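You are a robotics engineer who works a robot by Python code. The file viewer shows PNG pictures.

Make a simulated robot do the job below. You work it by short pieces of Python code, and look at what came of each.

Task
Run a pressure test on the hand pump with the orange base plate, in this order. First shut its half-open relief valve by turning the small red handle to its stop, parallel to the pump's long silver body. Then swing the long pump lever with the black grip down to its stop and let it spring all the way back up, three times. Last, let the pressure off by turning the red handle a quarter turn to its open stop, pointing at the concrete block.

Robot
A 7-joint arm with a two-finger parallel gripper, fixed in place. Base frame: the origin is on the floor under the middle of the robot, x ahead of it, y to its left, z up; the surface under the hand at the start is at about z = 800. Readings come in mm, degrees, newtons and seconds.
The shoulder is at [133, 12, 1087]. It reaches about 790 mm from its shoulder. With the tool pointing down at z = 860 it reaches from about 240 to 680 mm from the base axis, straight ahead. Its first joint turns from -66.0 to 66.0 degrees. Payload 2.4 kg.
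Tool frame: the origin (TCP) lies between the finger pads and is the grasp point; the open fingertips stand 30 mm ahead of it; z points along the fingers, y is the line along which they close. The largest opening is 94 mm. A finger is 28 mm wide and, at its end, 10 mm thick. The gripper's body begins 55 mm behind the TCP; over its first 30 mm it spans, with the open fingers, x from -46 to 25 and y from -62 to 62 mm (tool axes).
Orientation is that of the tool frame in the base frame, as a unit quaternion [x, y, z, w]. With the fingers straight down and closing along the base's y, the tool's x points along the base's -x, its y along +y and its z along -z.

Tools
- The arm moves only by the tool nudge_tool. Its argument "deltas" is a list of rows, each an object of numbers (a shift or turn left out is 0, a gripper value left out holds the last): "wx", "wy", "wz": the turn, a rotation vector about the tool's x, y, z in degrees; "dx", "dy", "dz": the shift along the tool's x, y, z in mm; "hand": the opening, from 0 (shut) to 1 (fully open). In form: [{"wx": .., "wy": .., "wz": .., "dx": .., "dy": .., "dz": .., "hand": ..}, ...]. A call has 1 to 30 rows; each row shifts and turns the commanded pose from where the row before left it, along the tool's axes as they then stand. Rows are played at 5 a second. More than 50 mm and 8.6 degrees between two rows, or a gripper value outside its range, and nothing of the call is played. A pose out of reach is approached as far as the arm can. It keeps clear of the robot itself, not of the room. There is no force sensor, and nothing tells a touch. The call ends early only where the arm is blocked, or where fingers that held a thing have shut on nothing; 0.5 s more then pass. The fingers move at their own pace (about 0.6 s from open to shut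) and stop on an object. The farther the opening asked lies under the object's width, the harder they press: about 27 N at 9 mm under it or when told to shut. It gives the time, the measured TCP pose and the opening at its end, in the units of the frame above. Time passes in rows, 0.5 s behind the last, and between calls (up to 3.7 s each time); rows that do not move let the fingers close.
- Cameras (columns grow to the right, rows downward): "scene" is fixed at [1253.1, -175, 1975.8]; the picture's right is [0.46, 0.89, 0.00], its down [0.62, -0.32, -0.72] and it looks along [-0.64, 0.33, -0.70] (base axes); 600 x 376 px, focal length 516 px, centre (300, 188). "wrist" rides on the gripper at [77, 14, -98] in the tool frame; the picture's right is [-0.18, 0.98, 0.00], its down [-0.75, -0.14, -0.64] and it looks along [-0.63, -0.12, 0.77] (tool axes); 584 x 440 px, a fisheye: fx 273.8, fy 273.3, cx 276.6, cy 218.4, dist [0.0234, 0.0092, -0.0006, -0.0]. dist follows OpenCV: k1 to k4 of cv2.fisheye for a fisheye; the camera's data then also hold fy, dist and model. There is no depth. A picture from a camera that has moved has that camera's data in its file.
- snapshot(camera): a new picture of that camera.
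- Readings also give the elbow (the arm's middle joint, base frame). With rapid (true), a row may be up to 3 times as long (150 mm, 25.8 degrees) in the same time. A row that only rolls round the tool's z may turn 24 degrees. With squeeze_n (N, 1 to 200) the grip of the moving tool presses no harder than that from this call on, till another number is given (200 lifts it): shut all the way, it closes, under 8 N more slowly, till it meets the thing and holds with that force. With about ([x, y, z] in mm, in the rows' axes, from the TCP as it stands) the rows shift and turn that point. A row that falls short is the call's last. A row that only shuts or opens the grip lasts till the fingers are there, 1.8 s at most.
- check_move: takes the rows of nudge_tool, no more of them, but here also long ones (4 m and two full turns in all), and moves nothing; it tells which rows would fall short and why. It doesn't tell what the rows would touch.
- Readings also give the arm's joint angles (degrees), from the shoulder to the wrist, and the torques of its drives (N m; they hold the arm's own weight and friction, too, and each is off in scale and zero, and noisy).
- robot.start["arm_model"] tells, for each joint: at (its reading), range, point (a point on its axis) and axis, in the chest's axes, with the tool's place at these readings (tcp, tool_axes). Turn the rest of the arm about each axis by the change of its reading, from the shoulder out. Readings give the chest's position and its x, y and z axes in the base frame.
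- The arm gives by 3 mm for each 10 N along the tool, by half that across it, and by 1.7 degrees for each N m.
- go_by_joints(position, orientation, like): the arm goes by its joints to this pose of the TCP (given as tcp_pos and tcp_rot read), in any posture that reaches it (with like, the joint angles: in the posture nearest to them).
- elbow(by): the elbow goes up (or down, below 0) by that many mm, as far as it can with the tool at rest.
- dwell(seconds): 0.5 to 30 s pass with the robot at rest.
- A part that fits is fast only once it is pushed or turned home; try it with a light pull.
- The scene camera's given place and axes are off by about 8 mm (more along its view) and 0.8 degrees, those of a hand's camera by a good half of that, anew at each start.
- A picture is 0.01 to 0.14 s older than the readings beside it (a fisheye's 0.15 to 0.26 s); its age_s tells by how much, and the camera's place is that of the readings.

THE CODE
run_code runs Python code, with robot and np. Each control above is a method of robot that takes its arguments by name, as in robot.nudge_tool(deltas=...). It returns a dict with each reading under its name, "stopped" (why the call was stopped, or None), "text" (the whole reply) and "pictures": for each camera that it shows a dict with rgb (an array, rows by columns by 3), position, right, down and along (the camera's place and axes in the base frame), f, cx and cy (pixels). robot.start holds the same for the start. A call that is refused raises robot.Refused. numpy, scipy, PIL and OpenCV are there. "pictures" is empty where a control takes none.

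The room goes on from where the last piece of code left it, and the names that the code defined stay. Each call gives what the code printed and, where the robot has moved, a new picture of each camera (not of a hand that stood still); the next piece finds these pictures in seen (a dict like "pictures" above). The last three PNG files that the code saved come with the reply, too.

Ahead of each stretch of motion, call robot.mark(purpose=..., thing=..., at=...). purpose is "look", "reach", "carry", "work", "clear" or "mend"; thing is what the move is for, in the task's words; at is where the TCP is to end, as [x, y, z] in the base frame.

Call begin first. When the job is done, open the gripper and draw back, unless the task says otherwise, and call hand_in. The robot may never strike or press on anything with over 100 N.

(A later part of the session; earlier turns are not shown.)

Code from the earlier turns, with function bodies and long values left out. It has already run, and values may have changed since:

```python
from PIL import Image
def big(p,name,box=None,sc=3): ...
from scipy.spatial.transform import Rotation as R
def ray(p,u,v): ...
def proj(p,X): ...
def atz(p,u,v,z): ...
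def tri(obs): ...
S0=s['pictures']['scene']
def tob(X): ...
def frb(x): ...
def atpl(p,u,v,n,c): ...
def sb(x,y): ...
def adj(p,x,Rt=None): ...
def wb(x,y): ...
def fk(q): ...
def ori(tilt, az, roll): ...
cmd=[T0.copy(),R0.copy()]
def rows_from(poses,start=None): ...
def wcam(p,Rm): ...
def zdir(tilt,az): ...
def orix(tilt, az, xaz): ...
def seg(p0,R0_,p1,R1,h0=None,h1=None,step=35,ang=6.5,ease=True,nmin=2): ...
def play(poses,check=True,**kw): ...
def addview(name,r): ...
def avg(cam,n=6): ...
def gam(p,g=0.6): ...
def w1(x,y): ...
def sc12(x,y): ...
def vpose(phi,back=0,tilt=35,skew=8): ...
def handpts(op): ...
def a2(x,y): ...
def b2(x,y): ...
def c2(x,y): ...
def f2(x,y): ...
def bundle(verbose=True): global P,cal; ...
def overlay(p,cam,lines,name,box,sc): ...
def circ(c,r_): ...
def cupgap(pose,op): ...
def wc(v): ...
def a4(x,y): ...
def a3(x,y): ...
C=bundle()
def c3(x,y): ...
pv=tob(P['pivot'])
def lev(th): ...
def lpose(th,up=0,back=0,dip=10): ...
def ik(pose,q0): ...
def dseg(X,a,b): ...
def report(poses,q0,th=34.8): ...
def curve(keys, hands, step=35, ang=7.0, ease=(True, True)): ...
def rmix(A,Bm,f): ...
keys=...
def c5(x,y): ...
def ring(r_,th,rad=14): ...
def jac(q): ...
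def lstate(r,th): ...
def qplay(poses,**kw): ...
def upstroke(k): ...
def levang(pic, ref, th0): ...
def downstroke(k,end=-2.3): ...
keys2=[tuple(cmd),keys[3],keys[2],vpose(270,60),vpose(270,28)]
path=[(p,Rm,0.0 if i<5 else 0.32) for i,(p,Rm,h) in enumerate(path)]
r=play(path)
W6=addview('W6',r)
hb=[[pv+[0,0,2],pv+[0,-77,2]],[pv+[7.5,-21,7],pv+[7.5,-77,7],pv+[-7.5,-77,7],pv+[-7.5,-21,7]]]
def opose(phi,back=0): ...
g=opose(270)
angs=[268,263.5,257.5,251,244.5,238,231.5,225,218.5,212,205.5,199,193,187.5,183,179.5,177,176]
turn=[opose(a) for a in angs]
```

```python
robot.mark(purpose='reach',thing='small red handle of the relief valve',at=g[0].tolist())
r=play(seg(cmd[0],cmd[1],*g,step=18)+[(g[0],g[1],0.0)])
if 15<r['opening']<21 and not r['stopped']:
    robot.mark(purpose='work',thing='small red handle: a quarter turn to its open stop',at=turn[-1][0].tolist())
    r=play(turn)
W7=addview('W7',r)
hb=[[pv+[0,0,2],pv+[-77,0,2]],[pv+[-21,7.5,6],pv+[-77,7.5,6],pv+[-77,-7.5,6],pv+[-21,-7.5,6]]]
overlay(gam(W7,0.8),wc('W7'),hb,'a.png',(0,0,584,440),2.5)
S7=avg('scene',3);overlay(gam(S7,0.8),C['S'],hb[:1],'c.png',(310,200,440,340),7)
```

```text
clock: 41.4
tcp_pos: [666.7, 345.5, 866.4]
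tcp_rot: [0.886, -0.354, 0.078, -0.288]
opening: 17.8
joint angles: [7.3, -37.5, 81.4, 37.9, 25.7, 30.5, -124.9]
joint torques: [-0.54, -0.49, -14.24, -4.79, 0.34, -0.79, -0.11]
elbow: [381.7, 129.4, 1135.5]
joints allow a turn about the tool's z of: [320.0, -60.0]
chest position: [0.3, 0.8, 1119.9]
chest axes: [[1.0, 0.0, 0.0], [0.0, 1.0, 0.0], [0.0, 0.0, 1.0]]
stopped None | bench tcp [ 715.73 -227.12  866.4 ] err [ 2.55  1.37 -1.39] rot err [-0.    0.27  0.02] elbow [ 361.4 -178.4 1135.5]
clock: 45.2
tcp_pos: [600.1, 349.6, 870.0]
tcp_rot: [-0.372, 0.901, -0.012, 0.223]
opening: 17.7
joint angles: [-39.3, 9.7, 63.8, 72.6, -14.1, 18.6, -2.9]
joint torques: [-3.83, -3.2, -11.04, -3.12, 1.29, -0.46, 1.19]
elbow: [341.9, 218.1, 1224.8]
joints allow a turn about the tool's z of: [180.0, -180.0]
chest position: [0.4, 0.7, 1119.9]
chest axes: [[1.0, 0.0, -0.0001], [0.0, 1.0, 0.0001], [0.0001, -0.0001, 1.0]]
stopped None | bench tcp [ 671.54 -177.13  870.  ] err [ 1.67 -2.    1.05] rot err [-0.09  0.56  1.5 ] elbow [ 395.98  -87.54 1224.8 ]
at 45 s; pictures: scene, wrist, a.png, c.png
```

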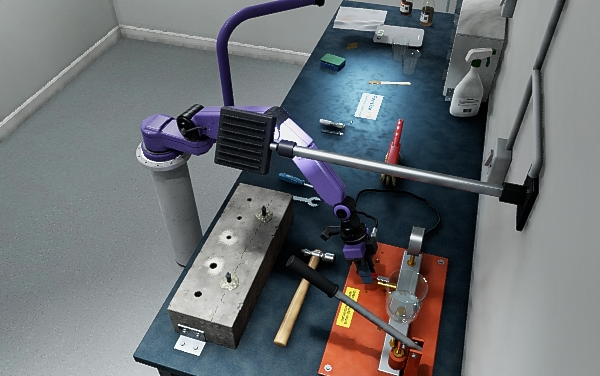

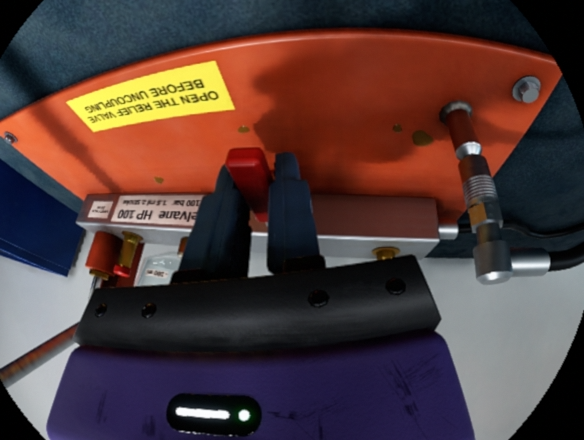

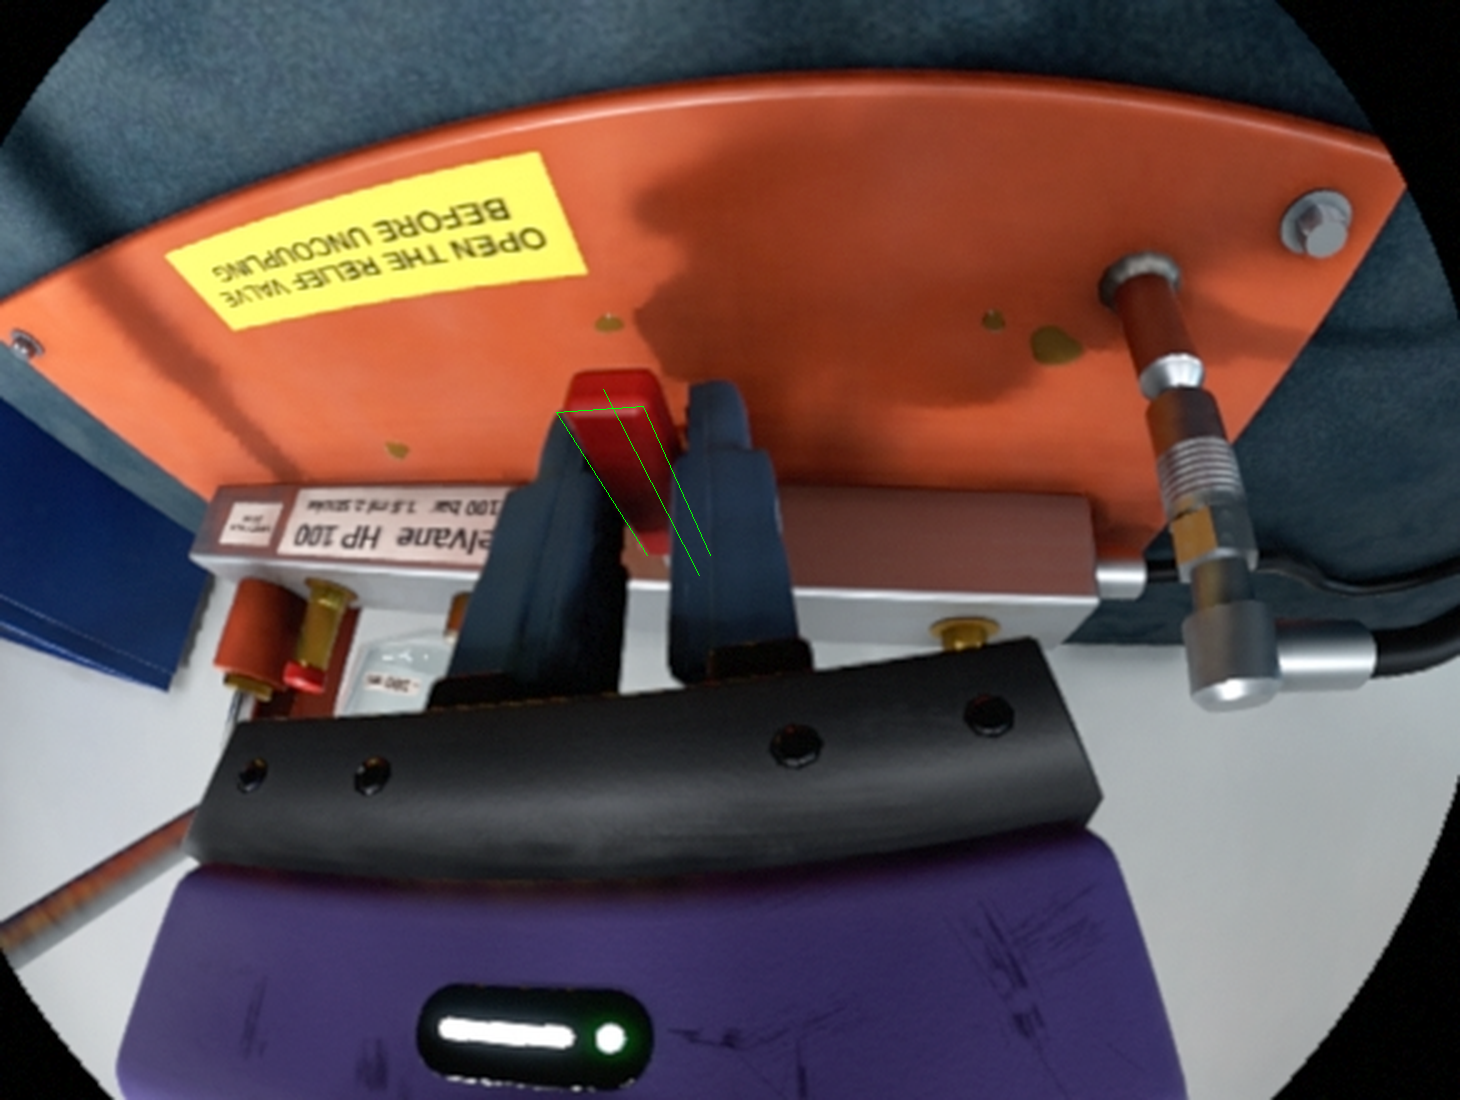

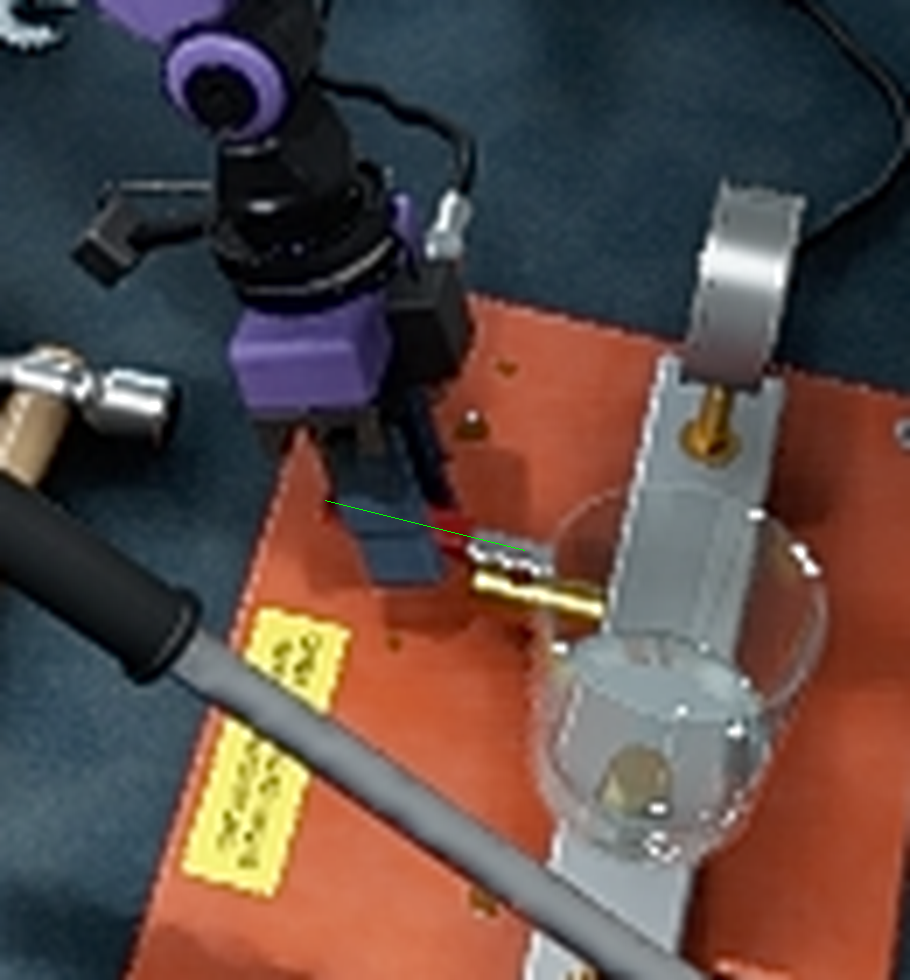

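```python
fin=(frb((560,-105,1060)),cmd[1].copy())
print(proj(wcam(*fin),frb((766,-100,915))))
path=curve([tuple(cmd),opose(176,60),fin],[0.4,0.4,1.0])
path=[(cmd[0],cmd[1],0.4)]+path
report(path,r['joint angles'])
robot.mark(purpose='clear',thing='small red handle of the relief valve',at=fin[0].tolist())
r=play(path)
W8=addview('W8',r)
overlay(gam(W8,0.8),wc('W8'),hb[:1],'a.png',(120,20,440,290),4)
S8=avg('scene',3);overlay(gam(S8,0.8),C['S'],hb[:1],'c.png',(270,200,470,376),6)
print('lever',levang(S8,S0,34.8))
Image.fromarray(np.vstack([S0['rgb'],S8['rgb']]).astype(np.uint8)).resize((1200,1504),Image.LANCZOS).save('b.png')
```

```text
[326.12 184.73]
[ 670. -175.  869.] [-39.   9.  63.  74. -17.  17.   2.] lamp 158 lever 186 cup 73.3 post 30
[ 665. -173.  882.] [-40.   9.  61.  77. -17.  17.   2.] lamp 151 lever 185 cup 76.2 post 34
[ 655. -168.  905.] [-40.   9.  56.  82. -18.  18.   3.] lamp 139 lever 185 cup 85.8 post 48
[ 641. -161.  932.] [-40.   9.  50.  87. -18.  18.   3.] lamp 130 lever 188 cup 97.8 post 46
[ 628. -152.  958.] [-40.   9.  44.  92. -18.  19.   4.] lamp 126 lever 193 cup 109.5 post 44
[ 613. -143.  983.] [-40.   8.  38.  97. -18.  20.   4.] lamp 125 lever 201 cup 122.6 post 55
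[ 598. -133. 1007.] [-40.   7.  33. 101. -17.  22.   4.] lamp 125 lever 205 cup 138.4 post 76
[ 582. -121. 1031.] [-41.   6.  27. 104. -17.  24.   5.] lamp 127 lever 209 cup 159.3 post 102
[ 568. -111. 1050.] [-41.   5.  23. 107. -17.  26.   6.] lamp 132 lever 214 cup 179.8 post 125
[ 560. -105. 1060.] [-41.   5.  20. 108. -17.  27.   6.] lamp 135 lever 217 cup 191.3 post 138
clock: 47.9
tcp_pos: [470.9, 324.7, 1059.7]
tcp_rot: [-0.358, 0.905, -0.012, 0.228]
opening: 93.9
joint angles: [-46.3, 12.2, 20.8, 107.4, -15.0, 27.2, 2.8]
joint torques: [-0.53, -0.42, -7.4, -3.97, -0.05, -0.25, -0.08]
elbow: [197.2, 169.0, 1384.6]
joints allow a turn about the tool's z of: [180.0, -190.0]
chest position: [0.3, 0.8, 1119.9]
chest axes: [[1.0, 0.0, 0.0], [0.0, 1.0, 0.0], [0.0, 0.0, 1.0]]
stopped None | bench tcp [ 562.57 -103.38 1059.7 ] err [ 2.57  1.62 -0.3 ] rot err [ 0.01 -0.15 -0.11] elbow [ 258.94  -19.94 1384.6 ]
lever (np.float64(34.8), 0.999)
at 48 s; pictures: scene, wrist, a.png, c.png, b.png
```

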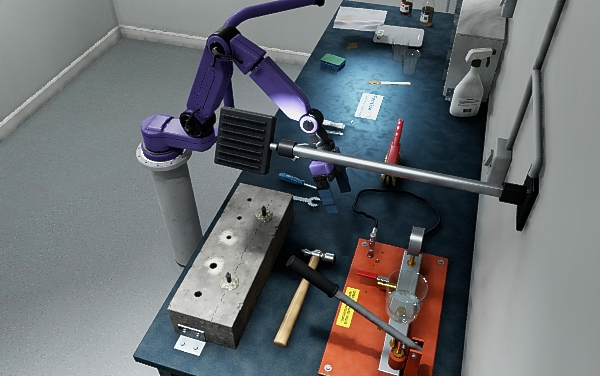

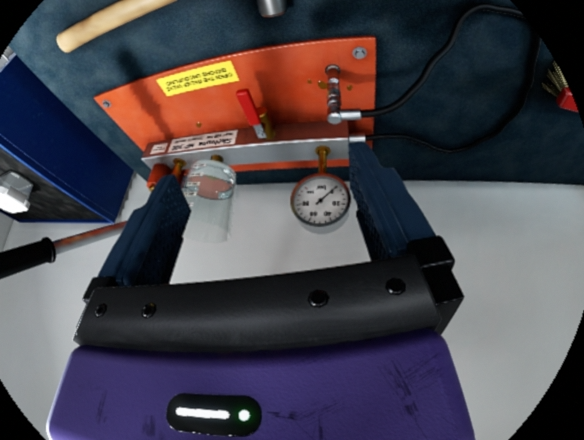

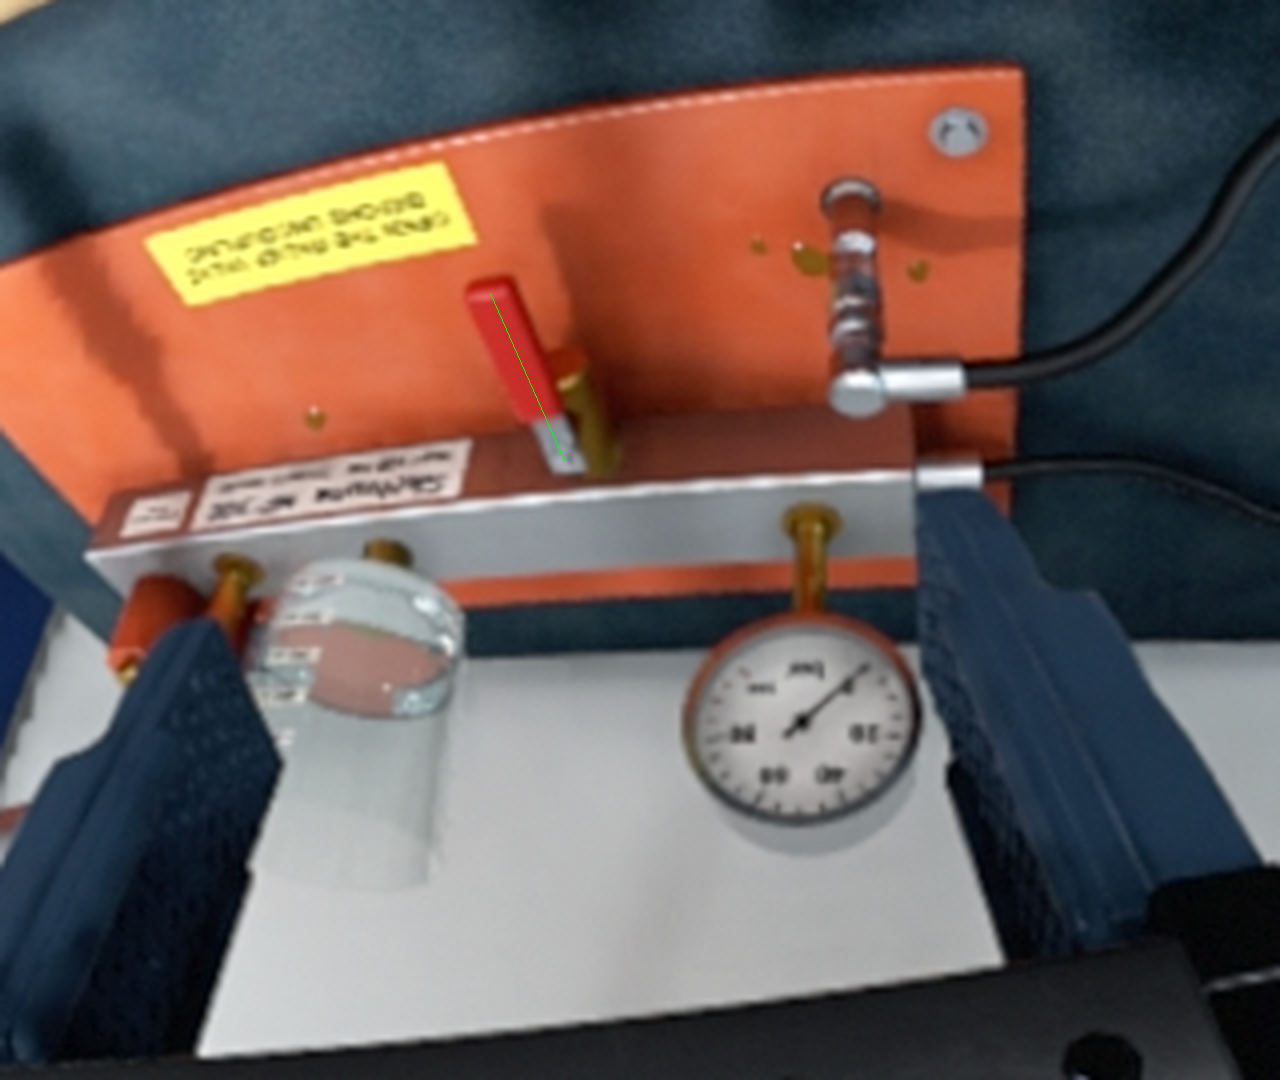

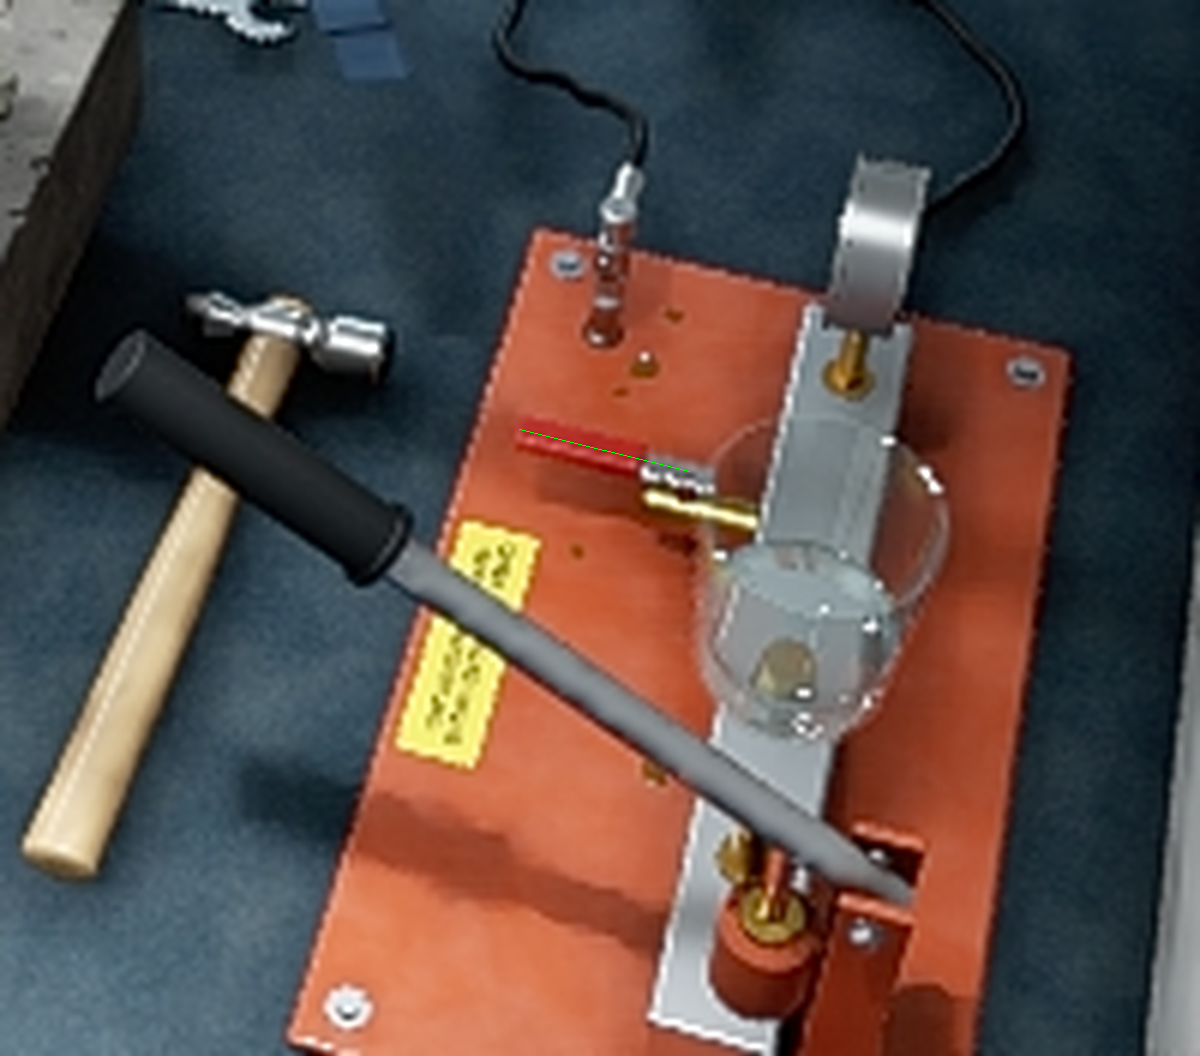

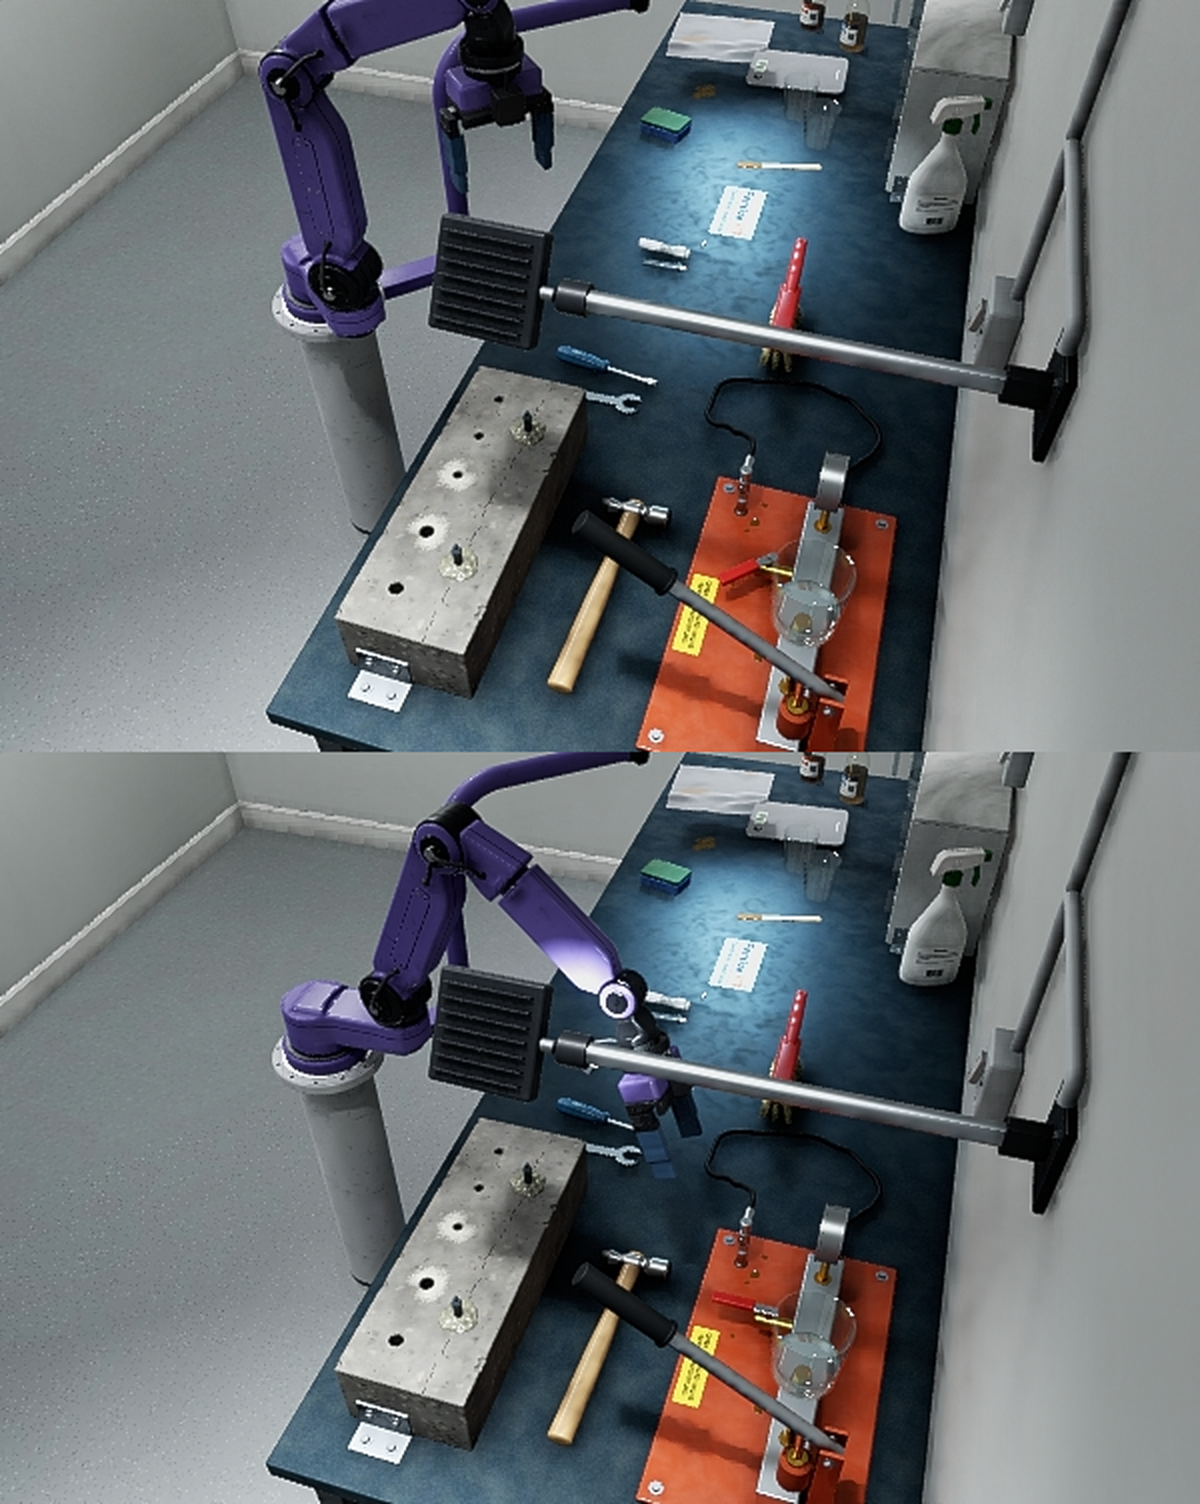

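Request:
hand_in()

```text
Handed in.
```

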